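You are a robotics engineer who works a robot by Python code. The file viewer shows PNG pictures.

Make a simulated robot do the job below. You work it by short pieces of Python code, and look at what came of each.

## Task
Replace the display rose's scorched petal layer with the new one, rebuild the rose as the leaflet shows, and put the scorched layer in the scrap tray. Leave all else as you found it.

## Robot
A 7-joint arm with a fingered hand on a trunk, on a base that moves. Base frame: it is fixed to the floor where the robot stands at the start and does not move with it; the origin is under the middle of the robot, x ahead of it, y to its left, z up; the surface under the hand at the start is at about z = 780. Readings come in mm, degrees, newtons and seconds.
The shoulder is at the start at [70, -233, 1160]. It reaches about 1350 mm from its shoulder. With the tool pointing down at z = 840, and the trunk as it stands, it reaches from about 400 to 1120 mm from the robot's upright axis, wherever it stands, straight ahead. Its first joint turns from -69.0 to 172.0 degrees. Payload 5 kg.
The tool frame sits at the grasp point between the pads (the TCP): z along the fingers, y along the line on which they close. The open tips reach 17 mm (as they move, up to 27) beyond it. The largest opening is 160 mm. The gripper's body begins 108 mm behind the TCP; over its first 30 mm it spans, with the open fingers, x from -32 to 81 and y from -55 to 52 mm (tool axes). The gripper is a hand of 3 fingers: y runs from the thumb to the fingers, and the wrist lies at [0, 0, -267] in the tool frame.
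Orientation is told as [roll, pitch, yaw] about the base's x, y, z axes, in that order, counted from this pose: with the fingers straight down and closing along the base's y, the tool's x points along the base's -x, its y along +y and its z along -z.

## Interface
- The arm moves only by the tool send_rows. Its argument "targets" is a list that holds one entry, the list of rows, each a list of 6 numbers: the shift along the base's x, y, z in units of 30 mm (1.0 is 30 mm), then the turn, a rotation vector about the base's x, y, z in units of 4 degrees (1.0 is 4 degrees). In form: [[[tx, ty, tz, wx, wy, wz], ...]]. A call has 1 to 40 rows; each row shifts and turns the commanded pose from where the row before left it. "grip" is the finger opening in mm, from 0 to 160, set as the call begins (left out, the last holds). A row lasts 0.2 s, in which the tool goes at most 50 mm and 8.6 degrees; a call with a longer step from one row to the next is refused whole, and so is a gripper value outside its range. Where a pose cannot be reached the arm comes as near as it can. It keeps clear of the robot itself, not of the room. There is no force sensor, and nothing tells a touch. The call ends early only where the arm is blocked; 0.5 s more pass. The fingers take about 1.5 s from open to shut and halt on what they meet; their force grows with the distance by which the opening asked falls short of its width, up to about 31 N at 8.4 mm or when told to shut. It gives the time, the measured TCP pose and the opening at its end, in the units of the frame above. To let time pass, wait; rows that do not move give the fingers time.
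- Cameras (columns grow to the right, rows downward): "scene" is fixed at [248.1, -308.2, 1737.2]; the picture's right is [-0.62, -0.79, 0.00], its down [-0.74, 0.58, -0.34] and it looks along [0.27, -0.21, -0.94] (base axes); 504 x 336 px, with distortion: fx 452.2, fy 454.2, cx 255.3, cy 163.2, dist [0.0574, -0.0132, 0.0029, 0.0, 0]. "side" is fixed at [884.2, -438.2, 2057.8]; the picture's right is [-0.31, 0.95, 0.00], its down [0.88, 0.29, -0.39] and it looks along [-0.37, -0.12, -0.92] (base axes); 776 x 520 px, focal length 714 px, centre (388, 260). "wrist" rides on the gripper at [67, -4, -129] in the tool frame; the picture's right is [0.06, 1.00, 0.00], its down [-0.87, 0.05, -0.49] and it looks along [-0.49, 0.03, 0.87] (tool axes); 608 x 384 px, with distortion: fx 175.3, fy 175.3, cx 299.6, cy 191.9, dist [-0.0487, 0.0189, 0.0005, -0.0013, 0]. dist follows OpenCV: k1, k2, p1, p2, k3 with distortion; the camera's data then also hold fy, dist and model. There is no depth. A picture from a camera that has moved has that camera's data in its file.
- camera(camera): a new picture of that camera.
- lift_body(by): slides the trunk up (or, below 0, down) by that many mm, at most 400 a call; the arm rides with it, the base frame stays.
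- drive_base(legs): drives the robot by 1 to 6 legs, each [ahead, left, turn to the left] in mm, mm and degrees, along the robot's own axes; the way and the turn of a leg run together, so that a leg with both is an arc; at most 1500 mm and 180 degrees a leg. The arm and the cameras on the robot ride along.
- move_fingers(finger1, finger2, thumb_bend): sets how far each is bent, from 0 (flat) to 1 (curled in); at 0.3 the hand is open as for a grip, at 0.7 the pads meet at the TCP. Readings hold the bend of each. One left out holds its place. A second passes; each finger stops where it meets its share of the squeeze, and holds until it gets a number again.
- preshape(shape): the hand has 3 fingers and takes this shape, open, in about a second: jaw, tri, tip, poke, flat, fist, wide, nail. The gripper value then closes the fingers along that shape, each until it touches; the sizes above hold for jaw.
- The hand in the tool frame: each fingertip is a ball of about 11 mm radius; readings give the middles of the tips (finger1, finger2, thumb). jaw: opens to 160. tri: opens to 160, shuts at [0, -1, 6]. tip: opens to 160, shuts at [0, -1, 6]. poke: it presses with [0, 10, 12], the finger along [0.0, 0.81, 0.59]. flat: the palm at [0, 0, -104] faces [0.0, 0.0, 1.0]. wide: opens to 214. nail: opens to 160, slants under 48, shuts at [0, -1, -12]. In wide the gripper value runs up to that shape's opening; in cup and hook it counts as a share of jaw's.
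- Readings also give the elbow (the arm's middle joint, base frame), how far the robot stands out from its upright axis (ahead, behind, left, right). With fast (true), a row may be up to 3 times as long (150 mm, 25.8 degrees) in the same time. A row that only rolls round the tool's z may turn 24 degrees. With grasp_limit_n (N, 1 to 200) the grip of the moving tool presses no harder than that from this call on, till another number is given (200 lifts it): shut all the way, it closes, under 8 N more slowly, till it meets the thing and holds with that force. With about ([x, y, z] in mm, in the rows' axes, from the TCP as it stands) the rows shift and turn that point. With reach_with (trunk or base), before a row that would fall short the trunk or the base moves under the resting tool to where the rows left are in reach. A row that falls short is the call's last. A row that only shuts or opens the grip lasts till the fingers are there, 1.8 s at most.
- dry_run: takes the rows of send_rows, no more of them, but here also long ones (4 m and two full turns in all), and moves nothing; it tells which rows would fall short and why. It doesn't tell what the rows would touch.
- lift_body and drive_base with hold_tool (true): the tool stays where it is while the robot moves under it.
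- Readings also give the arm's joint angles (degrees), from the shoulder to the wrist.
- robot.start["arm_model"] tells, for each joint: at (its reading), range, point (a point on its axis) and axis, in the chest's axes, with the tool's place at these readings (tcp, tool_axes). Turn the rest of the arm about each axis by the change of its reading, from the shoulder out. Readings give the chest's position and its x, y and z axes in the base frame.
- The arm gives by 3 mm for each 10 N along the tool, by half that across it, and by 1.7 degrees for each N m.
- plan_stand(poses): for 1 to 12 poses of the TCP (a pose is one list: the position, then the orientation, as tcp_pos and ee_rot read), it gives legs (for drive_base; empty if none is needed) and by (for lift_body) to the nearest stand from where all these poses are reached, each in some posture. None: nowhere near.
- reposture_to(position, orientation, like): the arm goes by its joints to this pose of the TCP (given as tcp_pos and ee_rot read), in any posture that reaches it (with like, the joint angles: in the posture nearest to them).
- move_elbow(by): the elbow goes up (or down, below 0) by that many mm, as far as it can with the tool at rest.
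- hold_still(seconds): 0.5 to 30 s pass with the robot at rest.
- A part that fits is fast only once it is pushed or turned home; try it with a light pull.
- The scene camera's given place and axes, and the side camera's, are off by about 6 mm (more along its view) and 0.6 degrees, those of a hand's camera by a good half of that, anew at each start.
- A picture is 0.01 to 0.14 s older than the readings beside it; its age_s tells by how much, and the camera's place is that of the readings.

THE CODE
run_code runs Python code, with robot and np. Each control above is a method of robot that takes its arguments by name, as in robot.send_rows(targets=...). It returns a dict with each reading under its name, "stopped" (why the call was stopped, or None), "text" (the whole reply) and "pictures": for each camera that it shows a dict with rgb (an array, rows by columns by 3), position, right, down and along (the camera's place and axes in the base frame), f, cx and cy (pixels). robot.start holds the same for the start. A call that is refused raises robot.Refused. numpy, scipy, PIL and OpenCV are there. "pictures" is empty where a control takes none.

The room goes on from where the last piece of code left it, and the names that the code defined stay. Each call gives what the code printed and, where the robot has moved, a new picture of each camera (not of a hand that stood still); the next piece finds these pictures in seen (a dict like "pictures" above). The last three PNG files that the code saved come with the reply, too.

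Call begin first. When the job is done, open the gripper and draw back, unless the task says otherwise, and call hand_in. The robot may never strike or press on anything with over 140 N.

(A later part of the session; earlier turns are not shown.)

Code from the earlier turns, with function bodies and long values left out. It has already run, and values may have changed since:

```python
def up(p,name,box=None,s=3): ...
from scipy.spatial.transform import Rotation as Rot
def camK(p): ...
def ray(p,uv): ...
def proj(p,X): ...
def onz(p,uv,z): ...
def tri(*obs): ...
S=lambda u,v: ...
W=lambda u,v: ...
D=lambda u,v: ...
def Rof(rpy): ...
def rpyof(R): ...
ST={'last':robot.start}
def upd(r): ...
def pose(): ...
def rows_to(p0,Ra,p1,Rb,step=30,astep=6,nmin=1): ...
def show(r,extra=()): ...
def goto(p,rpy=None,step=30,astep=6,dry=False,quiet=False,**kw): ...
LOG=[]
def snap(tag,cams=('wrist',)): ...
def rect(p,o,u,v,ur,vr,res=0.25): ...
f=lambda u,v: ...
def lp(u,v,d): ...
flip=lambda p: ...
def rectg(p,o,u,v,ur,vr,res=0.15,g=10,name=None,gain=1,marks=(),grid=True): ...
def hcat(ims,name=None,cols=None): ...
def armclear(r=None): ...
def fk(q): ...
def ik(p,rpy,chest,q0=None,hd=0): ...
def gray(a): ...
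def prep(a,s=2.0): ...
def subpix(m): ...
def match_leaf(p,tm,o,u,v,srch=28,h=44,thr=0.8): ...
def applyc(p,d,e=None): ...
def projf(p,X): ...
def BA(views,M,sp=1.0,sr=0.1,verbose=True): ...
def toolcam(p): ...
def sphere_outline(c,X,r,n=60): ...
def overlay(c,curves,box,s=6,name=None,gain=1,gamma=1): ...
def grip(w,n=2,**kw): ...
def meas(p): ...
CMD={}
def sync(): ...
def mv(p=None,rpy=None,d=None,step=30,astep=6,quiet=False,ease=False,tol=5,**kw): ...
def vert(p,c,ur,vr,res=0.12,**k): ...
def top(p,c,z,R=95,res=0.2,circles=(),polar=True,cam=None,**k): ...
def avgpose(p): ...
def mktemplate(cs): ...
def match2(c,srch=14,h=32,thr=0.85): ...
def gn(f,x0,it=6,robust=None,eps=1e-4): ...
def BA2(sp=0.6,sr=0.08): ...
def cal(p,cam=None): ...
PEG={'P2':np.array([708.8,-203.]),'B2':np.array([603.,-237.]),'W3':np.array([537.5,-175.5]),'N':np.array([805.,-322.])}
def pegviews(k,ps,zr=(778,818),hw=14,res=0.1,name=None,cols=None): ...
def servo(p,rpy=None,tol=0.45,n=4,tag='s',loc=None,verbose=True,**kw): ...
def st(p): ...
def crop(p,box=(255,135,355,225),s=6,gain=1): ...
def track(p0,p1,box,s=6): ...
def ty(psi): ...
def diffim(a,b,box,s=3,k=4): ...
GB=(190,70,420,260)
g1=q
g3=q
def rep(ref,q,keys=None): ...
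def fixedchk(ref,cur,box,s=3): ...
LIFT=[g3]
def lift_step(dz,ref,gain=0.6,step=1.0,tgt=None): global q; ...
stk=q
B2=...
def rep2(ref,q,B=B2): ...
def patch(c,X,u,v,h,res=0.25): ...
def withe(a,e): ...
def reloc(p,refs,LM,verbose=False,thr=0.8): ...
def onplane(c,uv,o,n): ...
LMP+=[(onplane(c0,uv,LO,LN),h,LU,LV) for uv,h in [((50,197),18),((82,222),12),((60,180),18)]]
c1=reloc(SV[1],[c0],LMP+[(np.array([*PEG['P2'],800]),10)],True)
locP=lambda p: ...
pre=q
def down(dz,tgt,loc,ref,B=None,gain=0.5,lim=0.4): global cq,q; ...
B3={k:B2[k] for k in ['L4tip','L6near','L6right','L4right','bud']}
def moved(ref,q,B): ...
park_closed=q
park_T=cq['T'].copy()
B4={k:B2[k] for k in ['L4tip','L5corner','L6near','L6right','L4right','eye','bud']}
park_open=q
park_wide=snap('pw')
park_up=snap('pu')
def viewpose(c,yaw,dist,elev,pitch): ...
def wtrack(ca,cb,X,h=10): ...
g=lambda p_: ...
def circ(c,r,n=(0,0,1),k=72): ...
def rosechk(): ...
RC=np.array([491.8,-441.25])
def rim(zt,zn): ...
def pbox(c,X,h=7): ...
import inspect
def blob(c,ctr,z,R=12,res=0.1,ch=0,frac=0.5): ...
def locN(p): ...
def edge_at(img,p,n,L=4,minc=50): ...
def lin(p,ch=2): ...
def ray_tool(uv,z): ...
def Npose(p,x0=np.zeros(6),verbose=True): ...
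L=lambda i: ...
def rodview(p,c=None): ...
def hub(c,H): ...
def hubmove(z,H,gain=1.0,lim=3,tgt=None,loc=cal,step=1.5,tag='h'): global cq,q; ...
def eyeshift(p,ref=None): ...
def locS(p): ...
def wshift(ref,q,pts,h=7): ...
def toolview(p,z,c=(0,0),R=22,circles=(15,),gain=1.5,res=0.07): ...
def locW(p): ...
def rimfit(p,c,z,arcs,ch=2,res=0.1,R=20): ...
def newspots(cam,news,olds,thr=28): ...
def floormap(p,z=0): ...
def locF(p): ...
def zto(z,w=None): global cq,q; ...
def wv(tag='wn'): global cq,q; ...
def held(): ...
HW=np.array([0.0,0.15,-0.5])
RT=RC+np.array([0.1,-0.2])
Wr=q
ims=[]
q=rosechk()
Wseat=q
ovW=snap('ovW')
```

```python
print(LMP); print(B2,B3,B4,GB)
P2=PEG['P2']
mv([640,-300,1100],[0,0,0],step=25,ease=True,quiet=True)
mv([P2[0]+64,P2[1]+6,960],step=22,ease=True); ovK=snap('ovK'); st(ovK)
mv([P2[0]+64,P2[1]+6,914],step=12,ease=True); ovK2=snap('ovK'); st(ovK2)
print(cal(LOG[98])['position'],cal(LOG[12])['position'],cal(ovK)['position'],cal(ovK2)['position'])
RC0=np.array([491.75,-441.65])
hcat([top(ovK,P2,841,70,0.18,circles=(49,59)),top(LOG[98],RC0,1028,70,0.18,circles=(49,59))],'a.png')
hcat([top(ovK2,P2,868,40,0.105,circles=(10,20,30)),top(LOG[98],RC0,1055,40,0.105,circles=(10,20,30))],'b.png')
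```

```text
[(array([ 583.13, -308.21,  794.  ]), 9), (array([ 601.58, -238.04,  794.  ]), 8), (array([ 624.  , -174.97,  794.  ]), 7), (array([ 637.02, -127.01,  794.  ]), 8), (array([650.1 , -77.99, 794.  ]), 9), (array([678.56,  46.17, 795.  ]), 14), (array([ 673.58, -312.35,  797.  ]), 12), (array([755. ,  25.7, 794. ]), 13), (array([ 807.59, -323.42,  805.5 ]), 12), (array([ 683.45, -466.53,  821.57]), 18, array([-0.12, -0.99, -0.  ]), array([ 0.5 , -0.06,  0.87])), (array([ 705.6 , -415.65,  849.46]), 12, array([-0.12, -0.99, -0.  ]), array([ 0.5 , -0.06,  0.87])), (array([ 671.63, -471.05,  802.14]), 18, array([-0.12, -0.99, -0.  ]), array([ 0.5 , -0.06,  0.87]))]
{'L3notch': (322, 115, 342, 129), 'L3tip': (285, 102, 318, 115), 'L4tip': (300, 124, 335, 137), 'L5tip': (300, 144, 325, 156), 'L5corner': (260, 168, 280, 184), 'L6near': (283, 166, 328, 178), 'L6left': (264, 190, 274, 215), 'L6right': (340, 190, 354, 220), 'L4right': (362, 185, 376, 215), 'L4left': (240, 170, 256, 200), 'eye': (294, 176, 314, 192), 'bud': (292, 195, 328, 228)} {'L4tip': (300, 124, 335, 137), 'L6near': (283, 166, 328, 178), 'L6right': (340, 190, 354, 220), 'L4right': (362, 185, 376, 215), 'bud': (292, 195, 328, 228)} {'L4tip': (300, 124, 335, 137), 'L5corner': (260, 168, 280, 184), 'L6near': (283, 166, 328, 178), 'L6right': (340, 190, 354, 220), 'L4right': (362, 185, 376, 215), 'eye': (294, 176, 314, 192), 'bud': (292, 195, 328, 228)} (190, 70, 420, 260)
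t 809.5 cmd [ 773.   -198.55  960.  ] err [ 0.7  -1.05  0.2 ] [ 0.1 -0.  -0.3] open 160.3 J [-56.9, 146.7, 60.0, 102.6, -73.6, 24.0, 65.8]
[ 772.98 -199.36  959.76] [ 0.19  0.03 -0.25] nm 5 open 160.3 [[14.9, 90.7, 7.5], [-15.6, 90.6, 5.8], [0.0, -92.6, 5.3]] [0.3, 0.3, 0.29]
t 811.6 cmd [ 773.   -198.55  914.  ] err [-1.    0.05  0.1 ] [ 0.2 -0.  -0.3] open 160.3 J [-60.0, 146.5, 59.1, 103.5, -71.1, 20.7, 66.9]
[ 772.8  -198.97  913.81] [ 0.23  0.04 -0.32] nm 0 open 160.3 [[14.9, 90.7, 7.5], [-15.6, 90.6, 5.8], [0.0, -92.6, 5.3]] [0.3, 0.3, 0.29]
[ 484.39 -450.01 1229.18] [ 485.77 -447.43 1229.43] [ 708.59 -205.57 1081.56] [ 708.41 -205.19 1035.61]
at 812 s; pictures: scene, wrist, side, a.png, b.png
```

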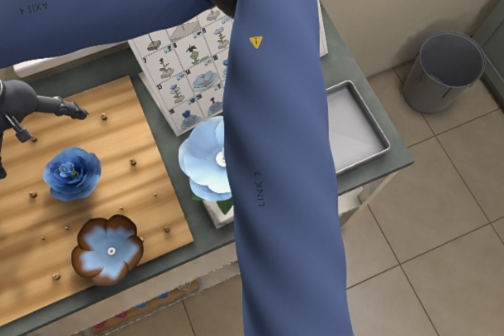

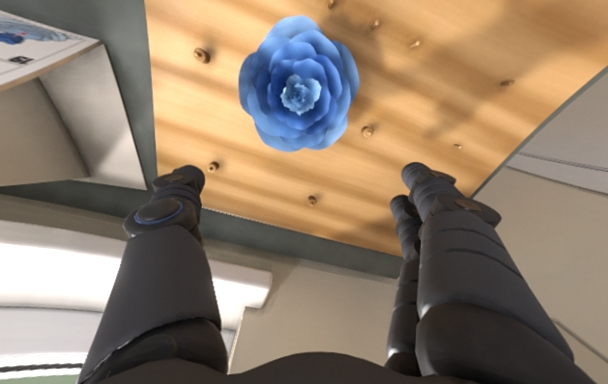

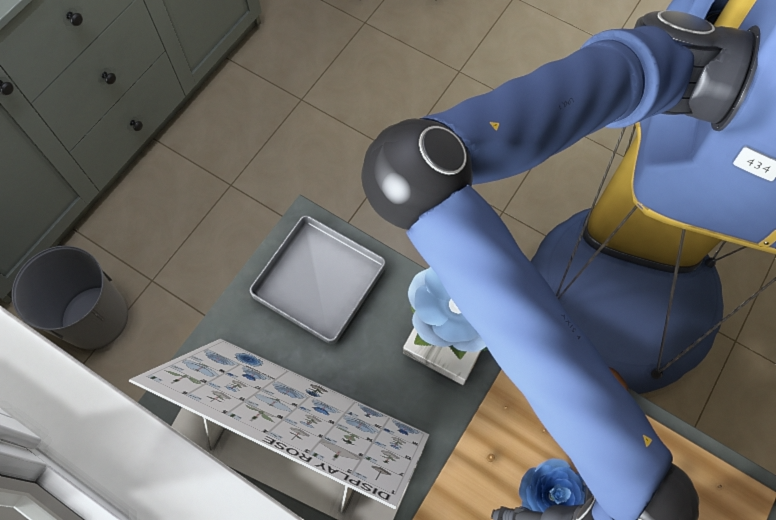

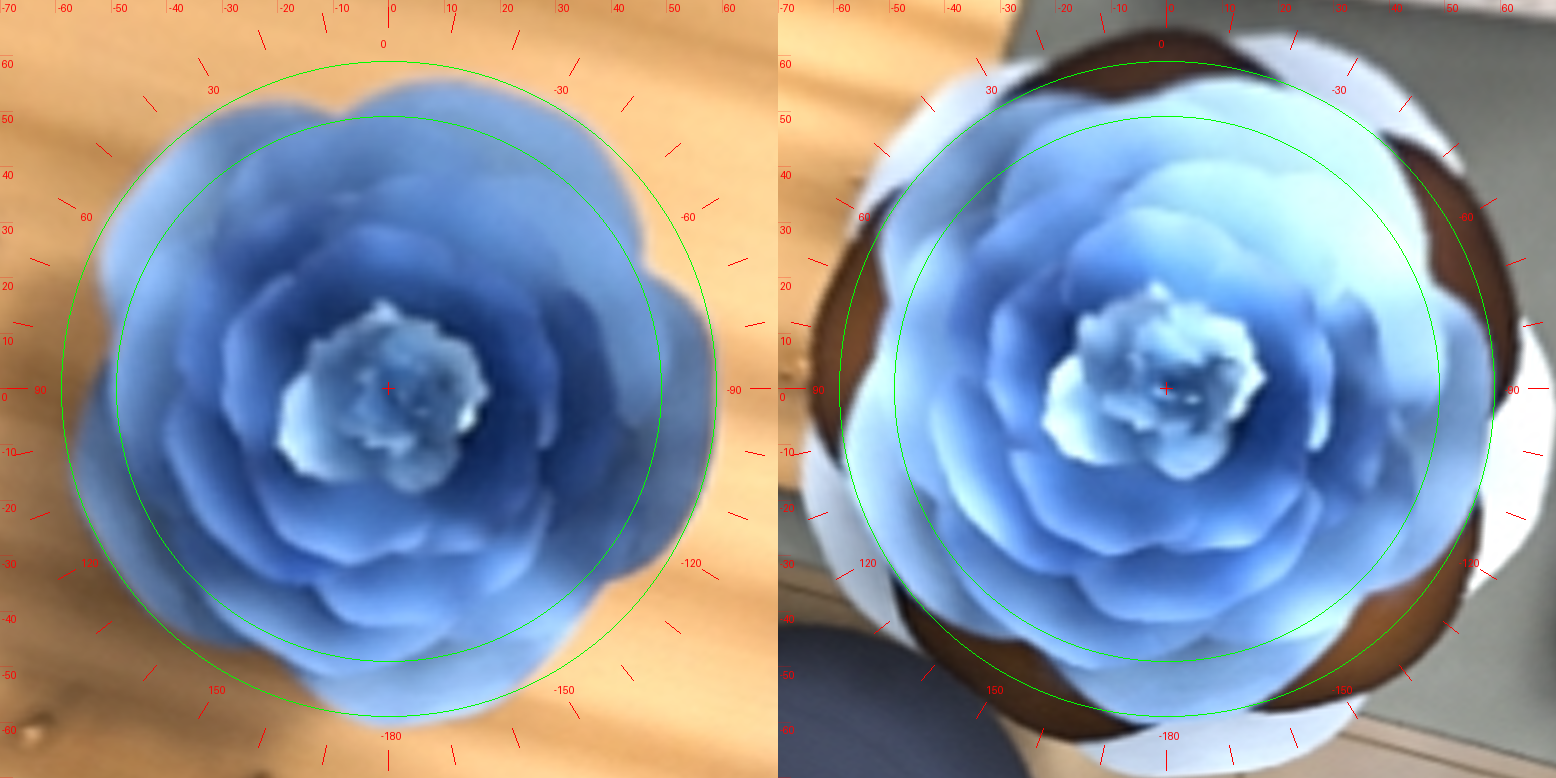

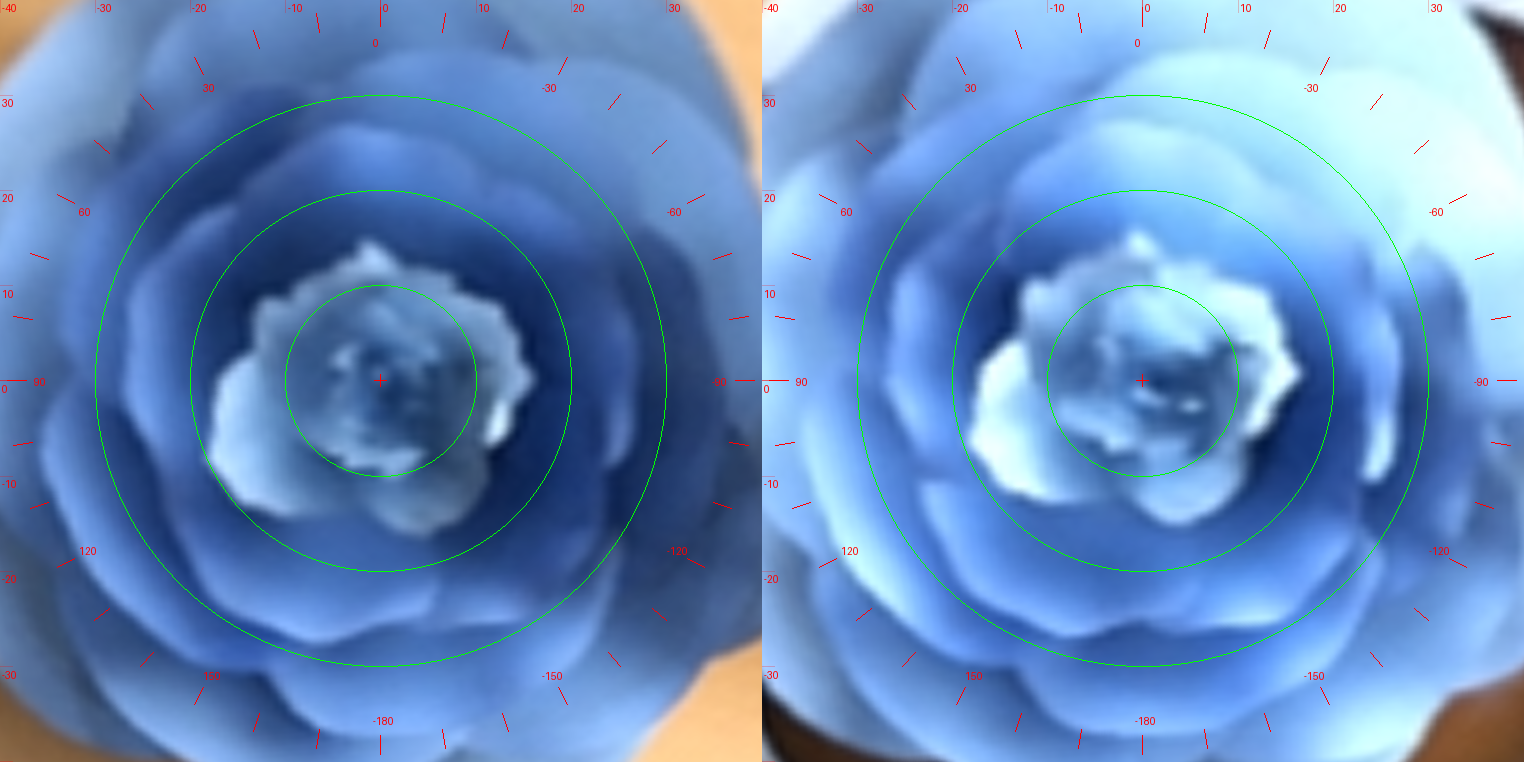

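```python
LMP2=[L_ for L_ in LMP if abs(L_[0][0]-807.59)>1]
refsP=[reloc(park_up,[c1],LMP2),reloc(park_wide,[c1],LMP2)]
print([ (r_['T'],r_['nm']) for r_ in refsP])
locP=lambda p:reloc(p,refsP+[c1],LMP2)
YK=-9.6
GK=P2-np.array([1.9,3.5])
grip(140,5,grasp_limit_n=30)
mv([GK[0]+20,GK[1],930],[0,0,YK+0.3],step=15,ease=True,quiet=True)
q=servo([GK[0],GK[1],895],[0,0,YK],tol=0.8,n=2,loc=locP,step=10,ease=True)
q=servo([GK[0],GK[1],862],None,tol=0.8,n=1,loc=locP,step=6,ease=True)
hcat([crop(q,(170,60,440,300),3),crop(park_up,(170,60,440,300),3)],'a.png')
```

```text
[(array([ 706.95, -207.36,  860.81]), 4), (array([ 706.7 , -208.11,  840.42]), 7)]
  at [ 727.77 -208.59  930.01] [ 0.16 -0.04 -9.33] e [-20.67   0.54 -35.01] nm 13
  at [ 706.88 -207.77  895.39] [ 0.19 -0.09 -9.27] e [ 0.22 -0.28 -0.39] nm 20
  at [ 707.9 -207.7  894.9] [-0.1   0.28 -9.84] e [-0.8  -0.35  0.1 ] nm 20
  at [ 707.89 -207.7   894.92] [-0.09  0.28 -9.84] e [ -0.79  -0.35 -32.92] nm 20
  at [ 706.12 -208.43  862.22] [-0.2   0.3  -9.82] e [ 0.98  0.38 -0.22] nm 20
at 821 s; pictures: scene, wrist, side, a.png
```

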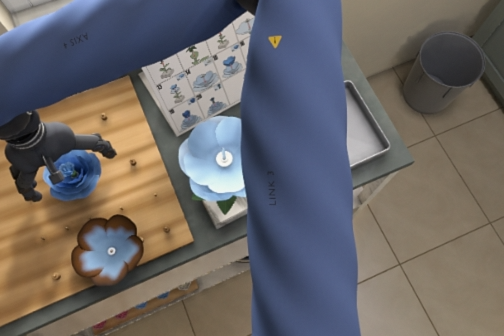

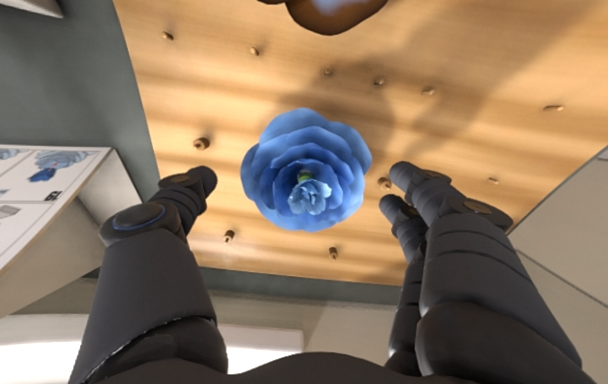

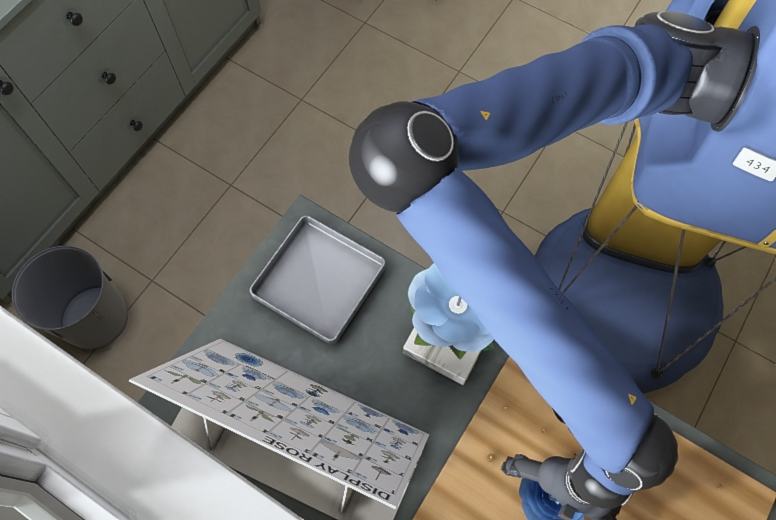

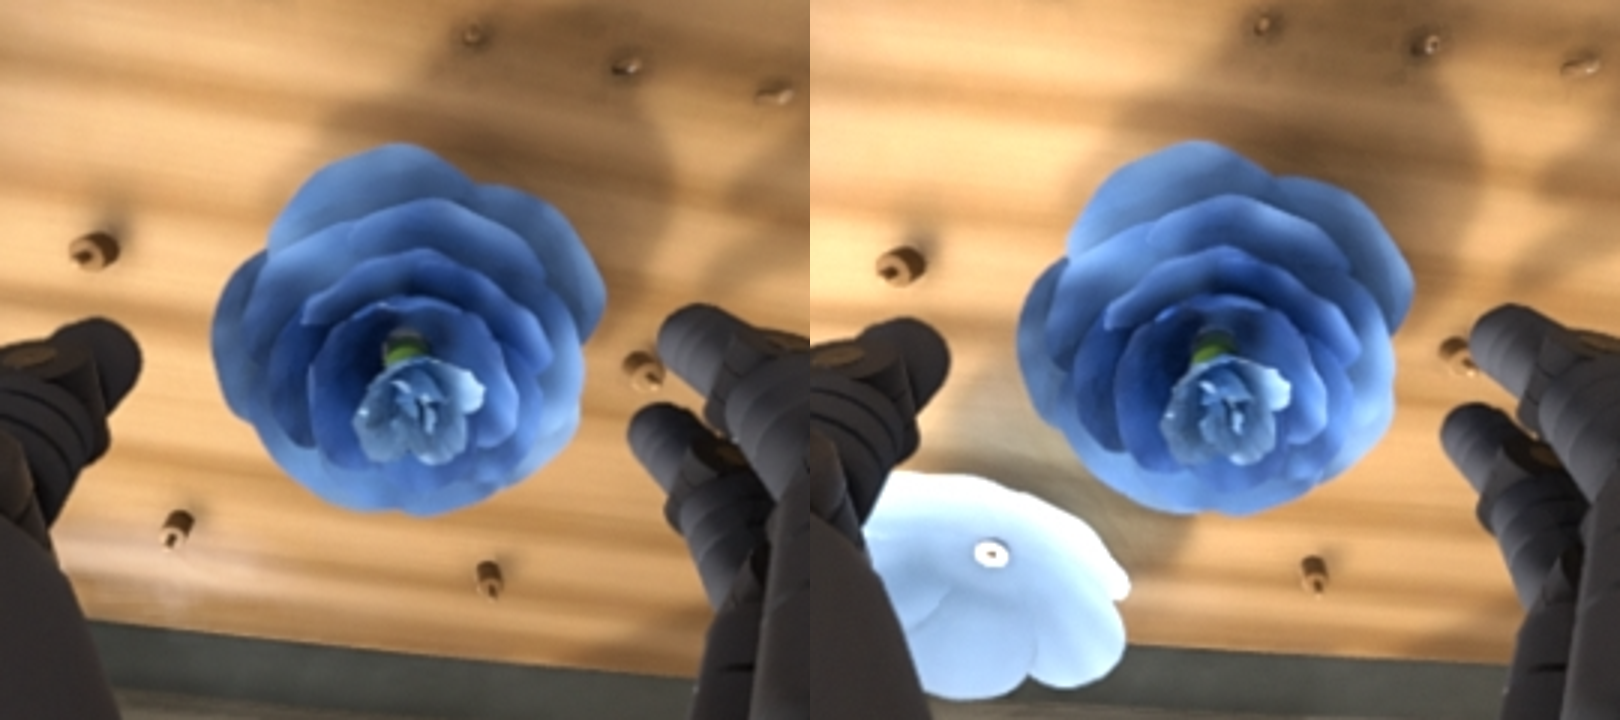

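```python
q=servo([GK[0],GK[1],842],None,tol=0.45,n=1,loc=locP,step=5,ease=True)
q=servo([GK[0],GK[1],841.2],None,tol=0.4,n=3,loc=locP,step=1)
print('vs g1');rep2(g1,q,B2); print('vs g3');rep2(g3,q,B2); print('vs pre');rep2(pre,q,B2); print('vs closed');rep2(park_closed,q,B2)
hcat([crop(q,(200,80,410,270),3),crop(g1,(200,80,410,270),3),crop(pre,(200,80,410,270),3)],'a.png')
```

```text
at [ 706.12 -208.42  862.22] [-0.2   0.3  -9.82] e [  0.98   0.37 -20.22] nm 20
  at [ 707.22 -208.8   841.18] [-0.13  0.31 -9.82] e [-0.12  0.75  0.82] nm 15
  at [ 707.22 -208.8   841.18] [-0.13  0.31 -9.82] e [-0.12  0.75  0.02] nm 15
  at [ 707.21 -207.79  840.58] [-0.17  0.28 -9.85] e [-0.11 -0.26  0.62] nm 17
vs g1
{'L3notch': None, 'L3tip': [-0.48, -0.35, 0.5], 'L4tip': [-0.16, 0.67, 0.9], 'L5tip': [0.08, 0.89, 0.87], 'L5corner': [0.12, 0.09, 0.91], 'L6near': [-0.08, 0.72, 0.97], 'L6left': [-0.29, 2.11, 0.65], 'L6right': [0.04, 1.52, 0.81], 'L4right': None, 'L4left': None, 'eye': [1.08, 0.08, 0.71], 'bud': [0.42, -0.72, 0.86]}
vs g3
{'L3notch': None, 'L3tip': [0.29, -1.52, 0.54], 'L4tip': [0.74, -0.68, 0.87], 'L5tip': [0.89, -1.03, 0.81], 'L5corner': [0.21, -2.8, 0.88], 'L6near': [-0.95, -0.82, 0.95], 'L6left': [-0.99, -0.33, 0.68], 'L6right': [-0.79, 1.23, 0.79], 'L4right': None, 'L4left': None, 'eye': [0.95, -0.14, 0.75], 'bud': [0.39, -0.82, 0.87]}
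vs pre
{'L3notch': None, 'L3tip': [-3.05, 1.74, 0.93], 'L4tip': [0.47, -1.02, 0.96], 'L5tip': [0.19, -1.39, 0.94], 'L5corner': [-0.19, -2.93, 0.97], 'L6near': [-1.45, -1.04, 0.95], 'L6left': [-1.7, -1.95, 0.96], 'L6right': [-1.32, 0.62, 0.98], 'L4right': [2.07, -1.18, 0.5], 'L4left': None, 'eye': [-0.59, -0.46, 0.88], 'bud': [-1.77, -1.18, 0.93]}
vs closed
{'L3notch': [-2.55, 0.79, 0.77], 'L3tip': [-0.23, -1.24, 0.98], 'L4tip': [0.4, -1.2, 0.94], 'L5tip': [-0.05, -1.65, 0.97], 'L5corner': [-0.26, -3.06, 0.98], 'L6near': [-1.36, -1.38, 0.94], 'L6left': [-1.8, -2.05, 0.94], 'L6right': [-1.43, -0.05, 0.98], 'L4right': [1.27, -0.78, 0.49], 'L4left': None, 'eye': [-0.57, -0.51, 0.87], 'bud': [-1.76, -1.65, 0.91]}
at 823 s; pictures: scene, wrist, side, a.png
```

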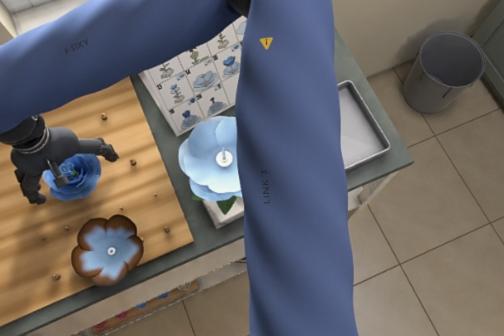

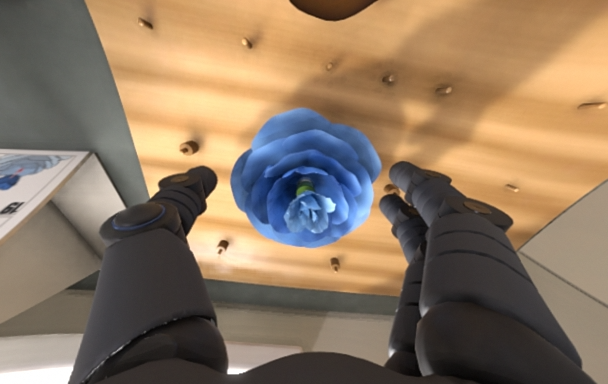

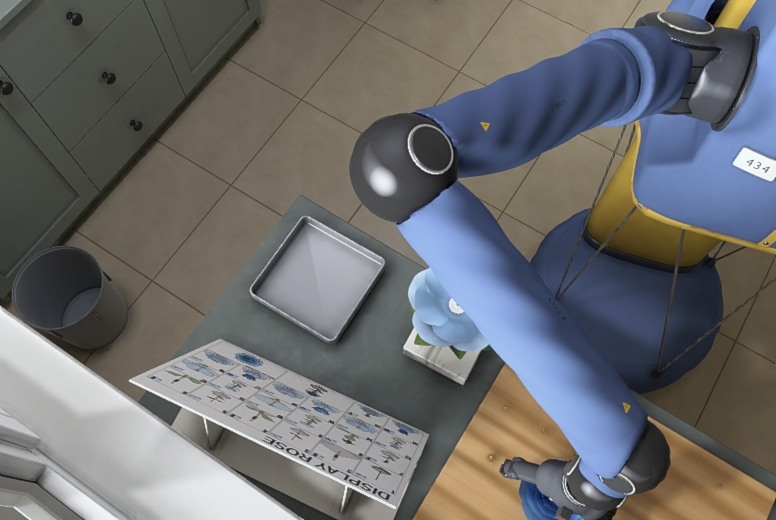

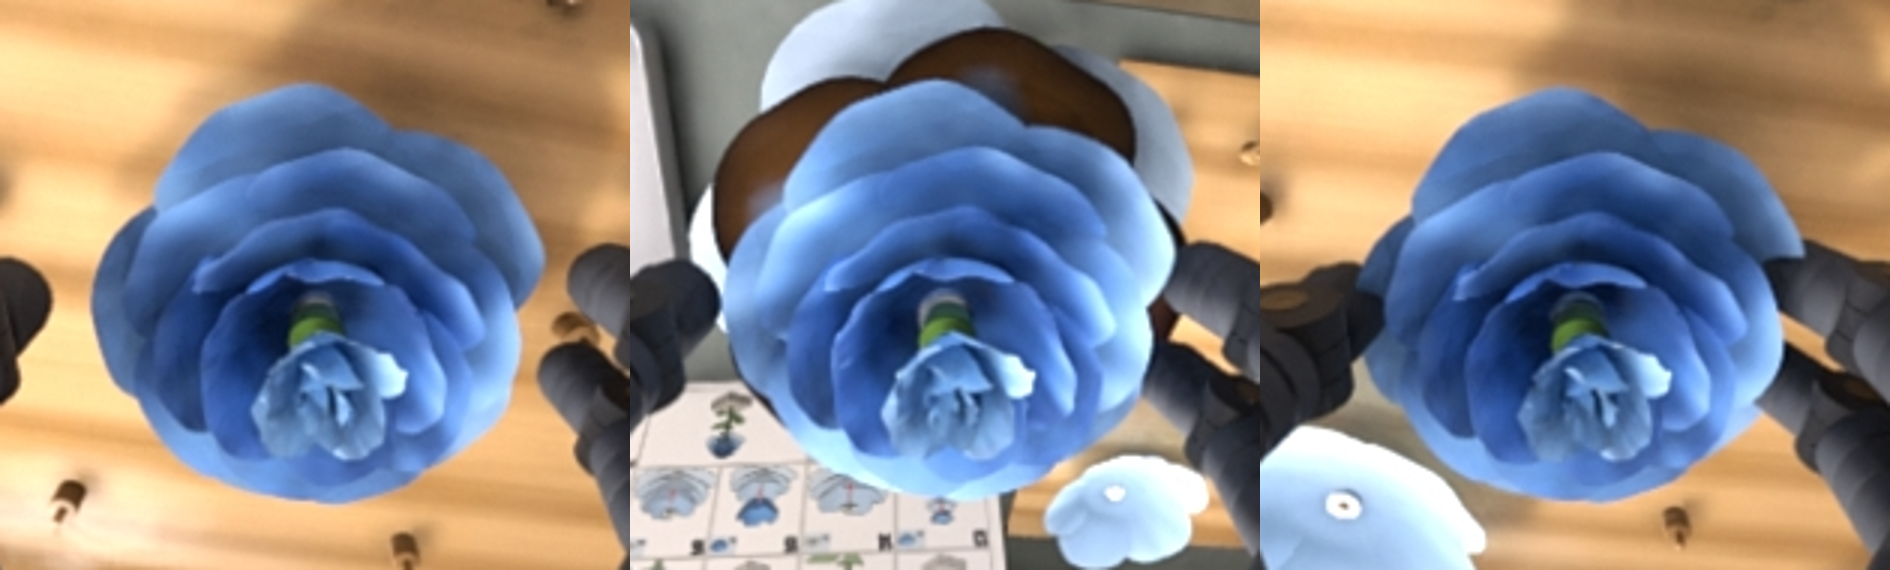

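```python
mv(d=[-0.6,-0.5,0.5],rpy=Rot.from_rotvec(np.radians([0.1,-0.2,-1.3])).as_matrix()@CMD['R'],step=0.8,astep=0.7,quiet=True,tol=9)
q=snap('k'); cq=locP(q); print(cq['T'],rpyof(cq['Rt'])); rep2(pre,q,B4)
grip(124,4); K0=snap('k'); rep2(pre,K0,B4)
for w in (117,113,109):
    grip(w,3,grasp_limit_n=8); q=snap('k'); st(q); rep2(K0,q,B4)
hcat([crop(K0,(200,80,410,270),3),crop(q,(200,80,410,270),3),crop(pre,(200,80,410,270),3)],'a.png')
```

```text
[ 707.05 -207.82  841.99] [ -0.43  -0.1  -11.14]
{'L4tip': [-0.44, -1.06, 0.95], 'L5corner': [-0.28, -2.51, 0.98], 'L6near': [-1.31, -1.36, 0.95], 'L6right': [-1.51, -0.63, 0.99], 'L4right': [3.76, -3.38, 0.45], 'eye': [-0.81, -0.32, 0.84], 'bud': [-1.59, -1.77, 0.93]}
{'L4tip': [-0.42, -1.0, 0.96], 'L5corner': [-0.21, -2.43, 0.98], 'L6near': [-1.25, -1.28, 0.95], 'L6right': [-1.28, -0.33, 0.99], 'L4right': [0.78, -2.69, 0.79], 'eye': [-0.73, 0.06, 0.8], 'bud': [-1.57, -1.7, 0.93]}
[ 706.09 -207.33  842.47] [ -0.45  -0.   -11.12] nm 0 open 116.8 [[15.2, 67.6, 6.7], [-14.8, 67.7, 7.3], [0.2, -69.5, 4.9]] [0.41, 0.41, 0.41]
{'L4tip': [0.08, -0.04, 0.99], 'L5corner': [-0.01, -0.01, 1.0], 'L6near': [-0.02, -0.04, 1.0], 'L6right': [0.01, -0.06, 1.0], 'L4right': [-0.23, -0.32, 0.93], 'eye': [0.02, -0.04, 1.0], 'bud': [0.01, -0.02, 1.0]}
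[ 706.09 -207.33  842.47] [ -0.45  -0.   -11.12] nm 0 open 112.4 [[14.6, 67.3, 6.0], [-15.1, 66.9, 6.6], [0.0, -68.2, 4.6]] [0.42, 0.42, 0.42]
{'L4tip': [0.11, -0.03, 0.99], 'L5corner': [0.04, 0.03, 1.0], 'L6near': [0.01, -0.01, 1.0], 'L6right': [0.03, -0.04, 1.0], 'L4right': [0.02, -1.2, 0.92], 'eye': [0.03, -0.03, 0.99], 'bud': [0.02, 0.01, 1.0]}
[ 706.09 -207.33  842.52] [ -0.45  -0.   -11.12] nm 0 open 108.6 [[14.9, 64.5, 6.2], [-14.8, 65.0, 6.0], [-0.2, -67.9, 4.3]] [0.43, 0.43, 0.43]
{'L4tip': [0.46, -0.02, 1.0], 'L5corner': [0.67, 0.17, 0.99], 'L6near': [0.7, 0.04, 0.99], 'L6right': [0.68, 0.0, 1.0], 'L4right': None, 'eye': [0.7, -0.04, 0.99], 'bud': [0.68, 0.07, 0.98]}
at 829 s; pictures: scene, wrist, side, a.png
```

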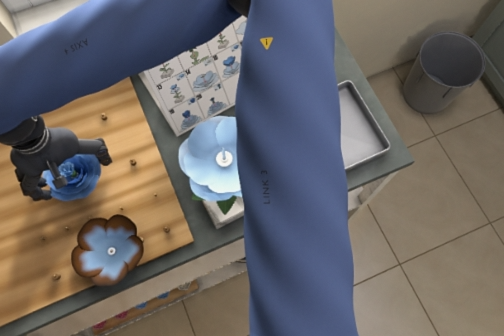

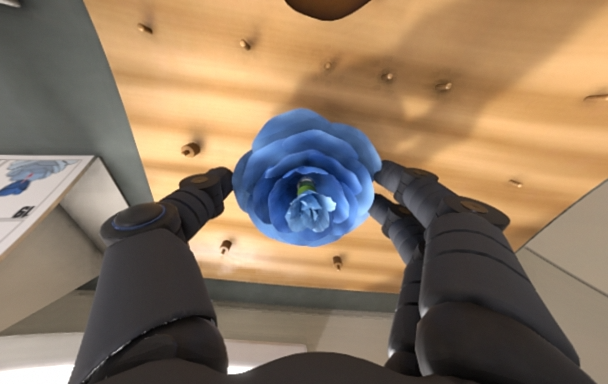

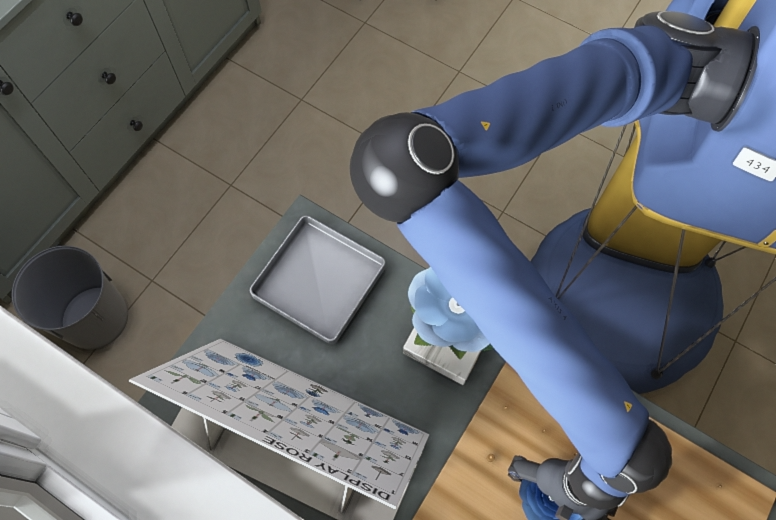

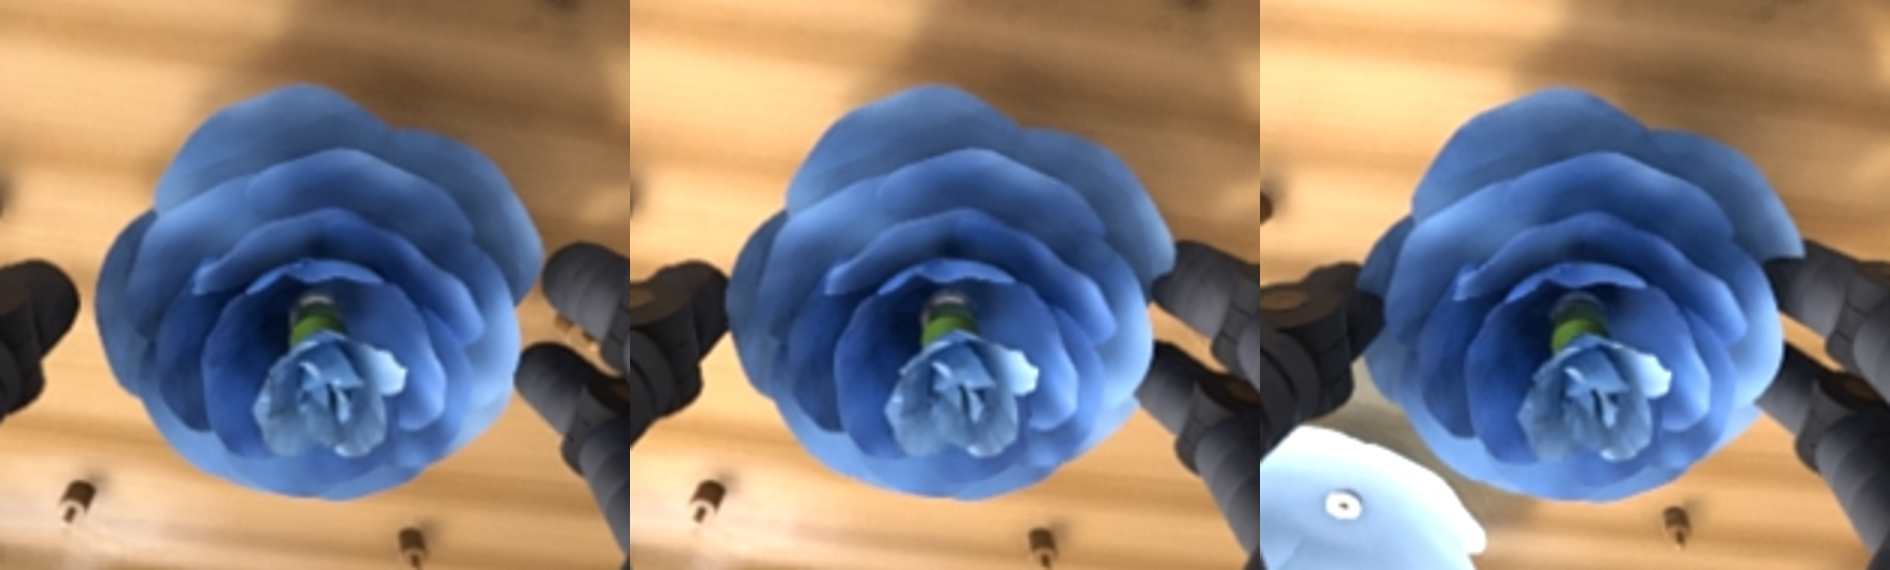

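```python
mv(d=[0,-0.2,-0.7],step=0.7,quiet=True,tol=9); q=snap('k'); print(locP(q)['T']); rep2(K0,q,B4)
for w in (105.5,102):
    grip(w,3,grasp_limit_n=8); q=snap('k'); st(q); rep2(K0,q,B4)
grip(0,5,grasp_limit_n=8); q=snap('k'); st(q); rep2(K0,q,B4); print('vs pre'); rep2(pre,q,B4)
K1=q
hcat([crop(K0,(200,80,410,270),3),crop(q,(200,80,410,270),3),crop(pre,(200,80,410,270),3)],'a.png')
```

```text
[ 706.37 -207.84  840.09]
{'L4tip': [0.3, 1.54, 0.96], 'L5corner': [0.11, 2.28, 0.99], 'L6near': [0.42, 2.04, 0.97], 'L6right': [0.98, 2.18, 1.0], 'L4right': None, 'eye': [0.33, 1.55, 0.85], 'bud': [0.64, 2.56, 0.97]}
[ 705.56 -207.6   840.45] [ -0.4    0.03 -11.11] nm 0 open 102.6 [[14.3, 62.8, 5.2], [-14.3, 62.0, 5.8], [0.3, -62.0, 4.8]] [0.44, 0.44, 0.44]
{'L4tip': [0.4, 1.3, 0.96], 'L5corner': [0.17, 1.93, 0.99], 'L6near': [0.4, 1.73, 0.96], 'L6right': [0.91, 1.84, 1.0], 'L4right': [1.34, -0.73, 0.81], 'eye': [0.51, 0.26, 0.85], 'bud': [0.62, 2.06, 0.97]}
[ 705.61 -207.6   840.45] [ -0.4    0.03 -11.11] nm 0 open 103.1 [[14.3, 62.8, 5.2], [-14.4, 63.1, 6.4], [-0.1, -63.8, 5.2]] [0.44, 0.44, 0.44]
{'L4tip': [0.21, 1.44, 0.97], 'L5corner': [0.08, 2.11, 0.99], 'L6near': [0.32, 1.85, 0.97], 'L6right': [0.77, 1.75, 1.0], 'L4right': [1.24, -0.86, 0.81], 'eye': [0.21, 1.13, 0.8], 'bud': [0.51, 2.25, 0.96]}
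[ 705.61 -207.66  840.45] [ -0.4    0.03 -11.11] nm 0 open 100.5 [[14.6, 60.8, 5.8], [-15.3, 62.4, 7.0], [0.4, -62.4, 5.2]] [0.45, 0.44, 0.45]
{'L4tip': [0.02, 2.28, 0.96], 'L5corner': [0.07, 3.0, 0.98], 'L6near': [0.34, 2.71, 0.93], 'L6right': [0.75, 2.6, 0.99], 'L4right': [1.56, -0.39, 0.79], 'eye': [0.68, 1.46, 0.83], 'bud': [0.53, 3.28, 0.96]}
vs pre
{'L4tip': [-0.48, 1.28, 0.96], 'L5corner': [-0.15, 0.58, 0.99], 'L6near': [-0.82, 1.36, 0.94], 'L6right': [-0.54, 2.28, 0.99], 'L4right': [0.94, 0.89, 0.97], 'eye': [0.03, 1.19, 0.91], 'bud': [-1.03, 1.63, 0.94]}
at 833 s; pictures: scene, wrist, side, a.png
```

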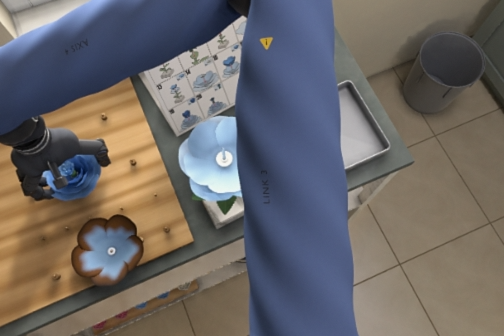

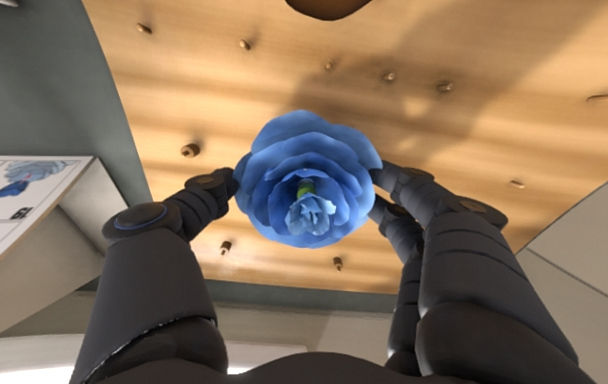

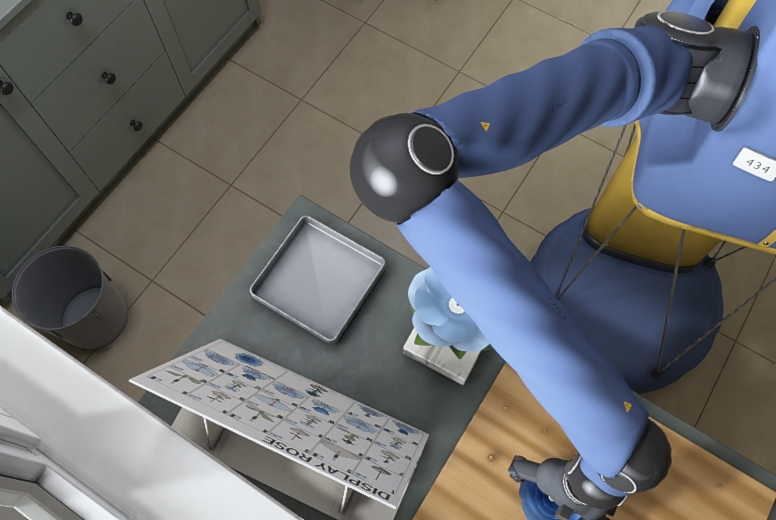

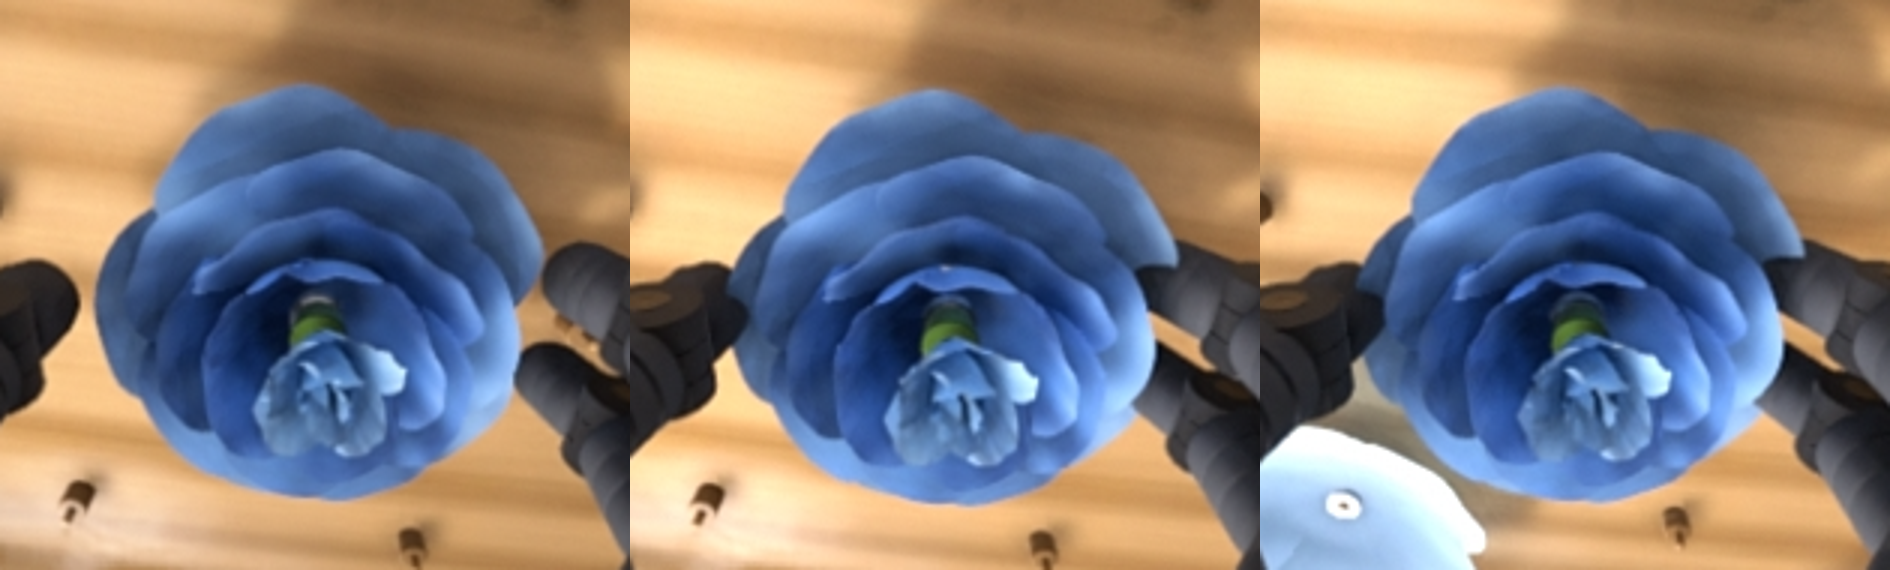

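```python
for dz,stp in ((2,0.7),(2,0.7),(3,1),(4,1),(8,1.5)):
    mv(d=[0,0,dz],step=stp,quiet=True,tol=9); q=snap('kl'); c=locP(q); print(c['T'],rpyof(c['Rt']),ST['last']['opening']); rep2(K1,q,B4)
K2=q; print('vs pre'); rep2(pre,q,B2)
hcat([crop(q,(200,80,410,270),4),crop(pre,(200,80,410,270),4)],'a.png')
```

```text
[ 706.94 -208.58  842.88] [ -0.39  -0.04 -11.11] 100.5
{'L4tip': [0.28, 0.18, 0.99], 'L5corner': [0.2, 0.02, 0.99], 'L6near': [0.07, 0.22, 0.98], 'L6right': [-0.05, 0.12, 1.0], 'L4right': [0.05, 0.09, 1.0], 'eye': [-0.02, 0.17, 0.98], 'bud': [0.02, 0.25, 0.99]}
[ 707.   -208.21  844.77] [ -0.4   -0.08 -11.12] 100.5
{'L4tip': [0.19, 0.23, 0.99], 'L5corner': [0.18, 0.02, 0.99], 'L6near': [-0.02, 0.28, 0.98], 'L6right': [-0.04, 0.26, 1.0], 'L4right': [0.0, 0.02, 1.0], 'eye': [-0.03, 0.17, 0.99], 'bud': [-0.04, 0.34, 0.98]}
[ 707.39 -207.52  848.06] [ -0.39  -0.05 -11.14] 100.5
{'L4tip': [0.14, 0.23, 0.99], 'L5corner': [0.18, 0.02, 0.99], 'L6near': [-0.01, 0.28, 0.98], 'L6right': [-0.03, 0.24, 1.0], 'L4right': [0.01, 0.04, 1.0], 'eye': [0.01, 0.18, 0.99], 'bud': [-0.05, 0.34, 0.98]}
[ 707.78 -208.44  852.64] [ -0.35  -0.03 -11.09] 100.6
{'L4tip': [0.28, 0.24, 0.98], 'L5corner': [0.22, 0.03, 0.99], 'L6near': [-0.05, 0.29, 0.97], 'L6right': [-0.03, 0.24, 1.0], 'L4right': [0.01, 0.06, 1.0], 'eye': [-0.02, 0.17, 0.99], 'bud': [-0.04, 0.36, 0.98]}
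[ 706.59 -207.85  859.58] [ -0.41   0.02 -11.12] 100.5
{'L4tip': [0.27, 0.27, 0.97], 'L5corner': [0.19, 0.02, 0.99], 'L6near': [-0.05, 0.3, 0.97], 'L6right': [-0.03, 0.25, 1.0], 'L4right': [0.01, 0.08, 1.0], 'eye': [-0.03, 0.16, 0.99], 'bud': [-0.04, 0.35, 0.98]}
vs pre
{'L3notch': [1.28, 0.95, 0.96], 'L3tip': [-0.08, 0.4, 0.98], 'L4tip': [-0.21, 1.56, 0.95], 'L5tip': [0.15, 1.64, 0.96], 'L5corner': [0.01, 0.6, 0.98], 'L6near': [-0.89, 1.69, 0.93], 'L6left': [-0.97, 0.2, 0.86], 'L6right': [-0.57, 2.52, 0.99], 'L4right': [0.95, 0.93, 0.97], 'L4left': [-0.29, -0.11, 0.9], 'eye': [0.04, 1.3, 0.89], 'bud': [-1.07, 1.97, 0.93]}
at 839 s; pictures: scene, wrist, side, a.png
```

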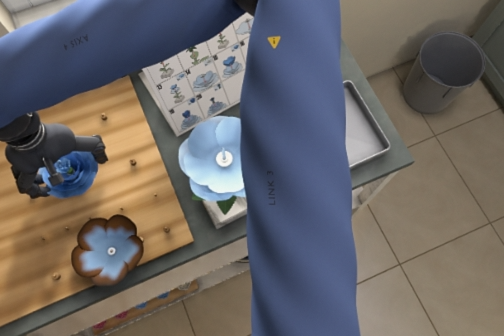

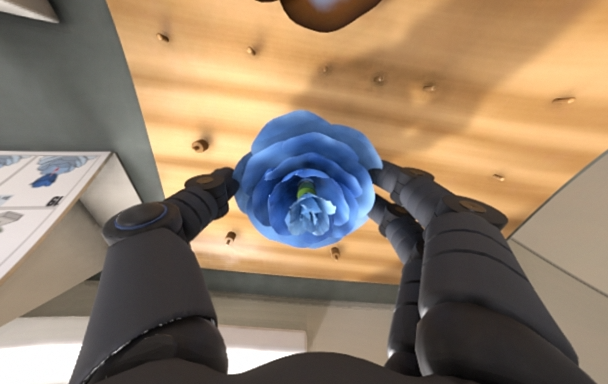

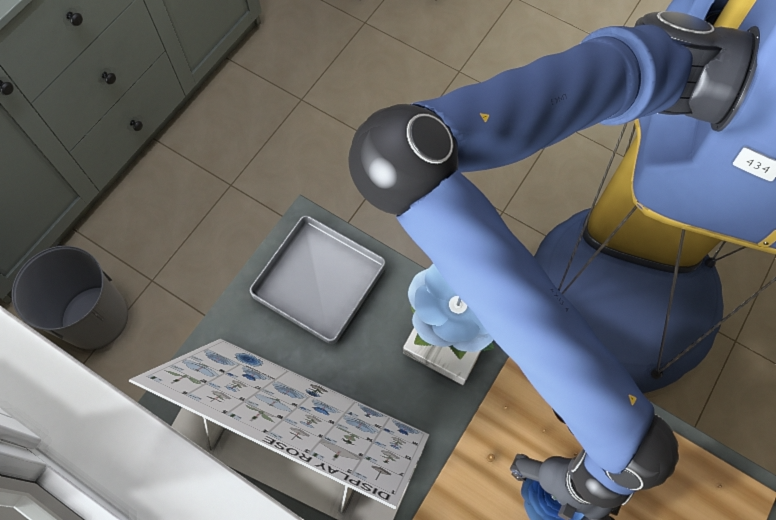

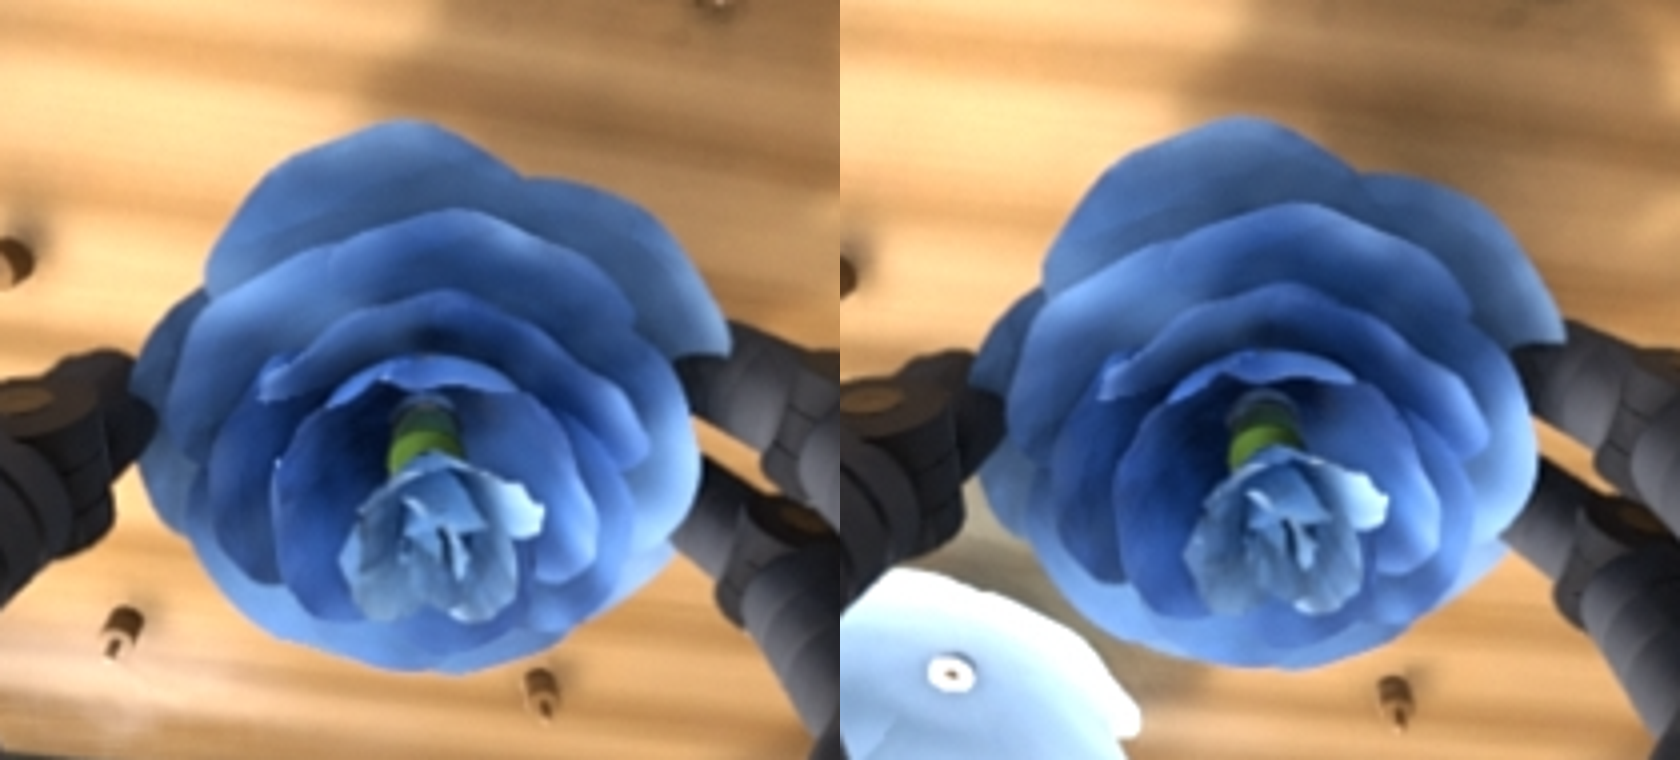

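```python
HK=np.array([-1.85,3.85,40.3])
mv([700,-235,960],step=5,ease=True,quiet=True,tol=9); q=snap('kc'); rep2(K2,q,B4); print(ST['last']['opening'])
mv([640,-320,1095],step=5,ease=True,quiet=True,tol=9); q=snap('kc'); rep2(K2,q,B4); print(ST['last']['opening'])
mv([530,-410,1095],step=5,ease=True,quiet=True,tol=9); q=snap('kc'); rep2(K2,q,B4); st(q)
hcat([crop(q,(200,40,410,270),4),crop(K2,(200,40,410,270),4)],'a.png')
```

```text
{'L4tip': [-0.2, -0.56, 0.87], 'L5corner': [-0.2, -0.95, 0.96], 'L6near': [-0.31, -1.05, 0.96], 'L6right': [-0.2, -1.05, 0.99], 'L4right': [-0.43, 0.05, 0.99], 'eye': [0.04, -0.86, 0.91], 'bud': [-0.22, -1.32, 0.95]}
100.5
{'L4tip': [-0.57, -0.46, 0.88], 'L5corner': [-0.61, -0.59, 0.96], 'L6near': [-0.4, -0.79, 0.96], 'L6right': [-0.48, -1.2, 0.95], 'L4right': [-0.53, 0.1, 0.97], 'eye': [-0.71, -0.49, 0.82], 'bud': [-0.22, -1.06, 0.89]}
100.5
{'L4tip': [-0.97, -0.47, 0.82], 'L5corner': [-1.01, -0.04, 0.93], 'L6near': [-0.55, -0.69, 0.96], 'L6right': [-1.21, -2.84, 0.72], 'L4right': [-0.54, -0.03, 0.94], 'eye': [-2.43, -0.95, 0.66], 'bud': [-0.36, -0.98, 0.79]}
[ 529.73 -410.87 1094.87] [ -0.22  -0.06 -11.17] nm 37 open 100.6 [[15.2, 59.9, 6.0], [-14.9, 60.9, 5.8], [-0.2, -63.2, 4.5]] [0.45, 0.45, 0.45]
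at 863 s; pictures: scene, wrist, side, a.png
```

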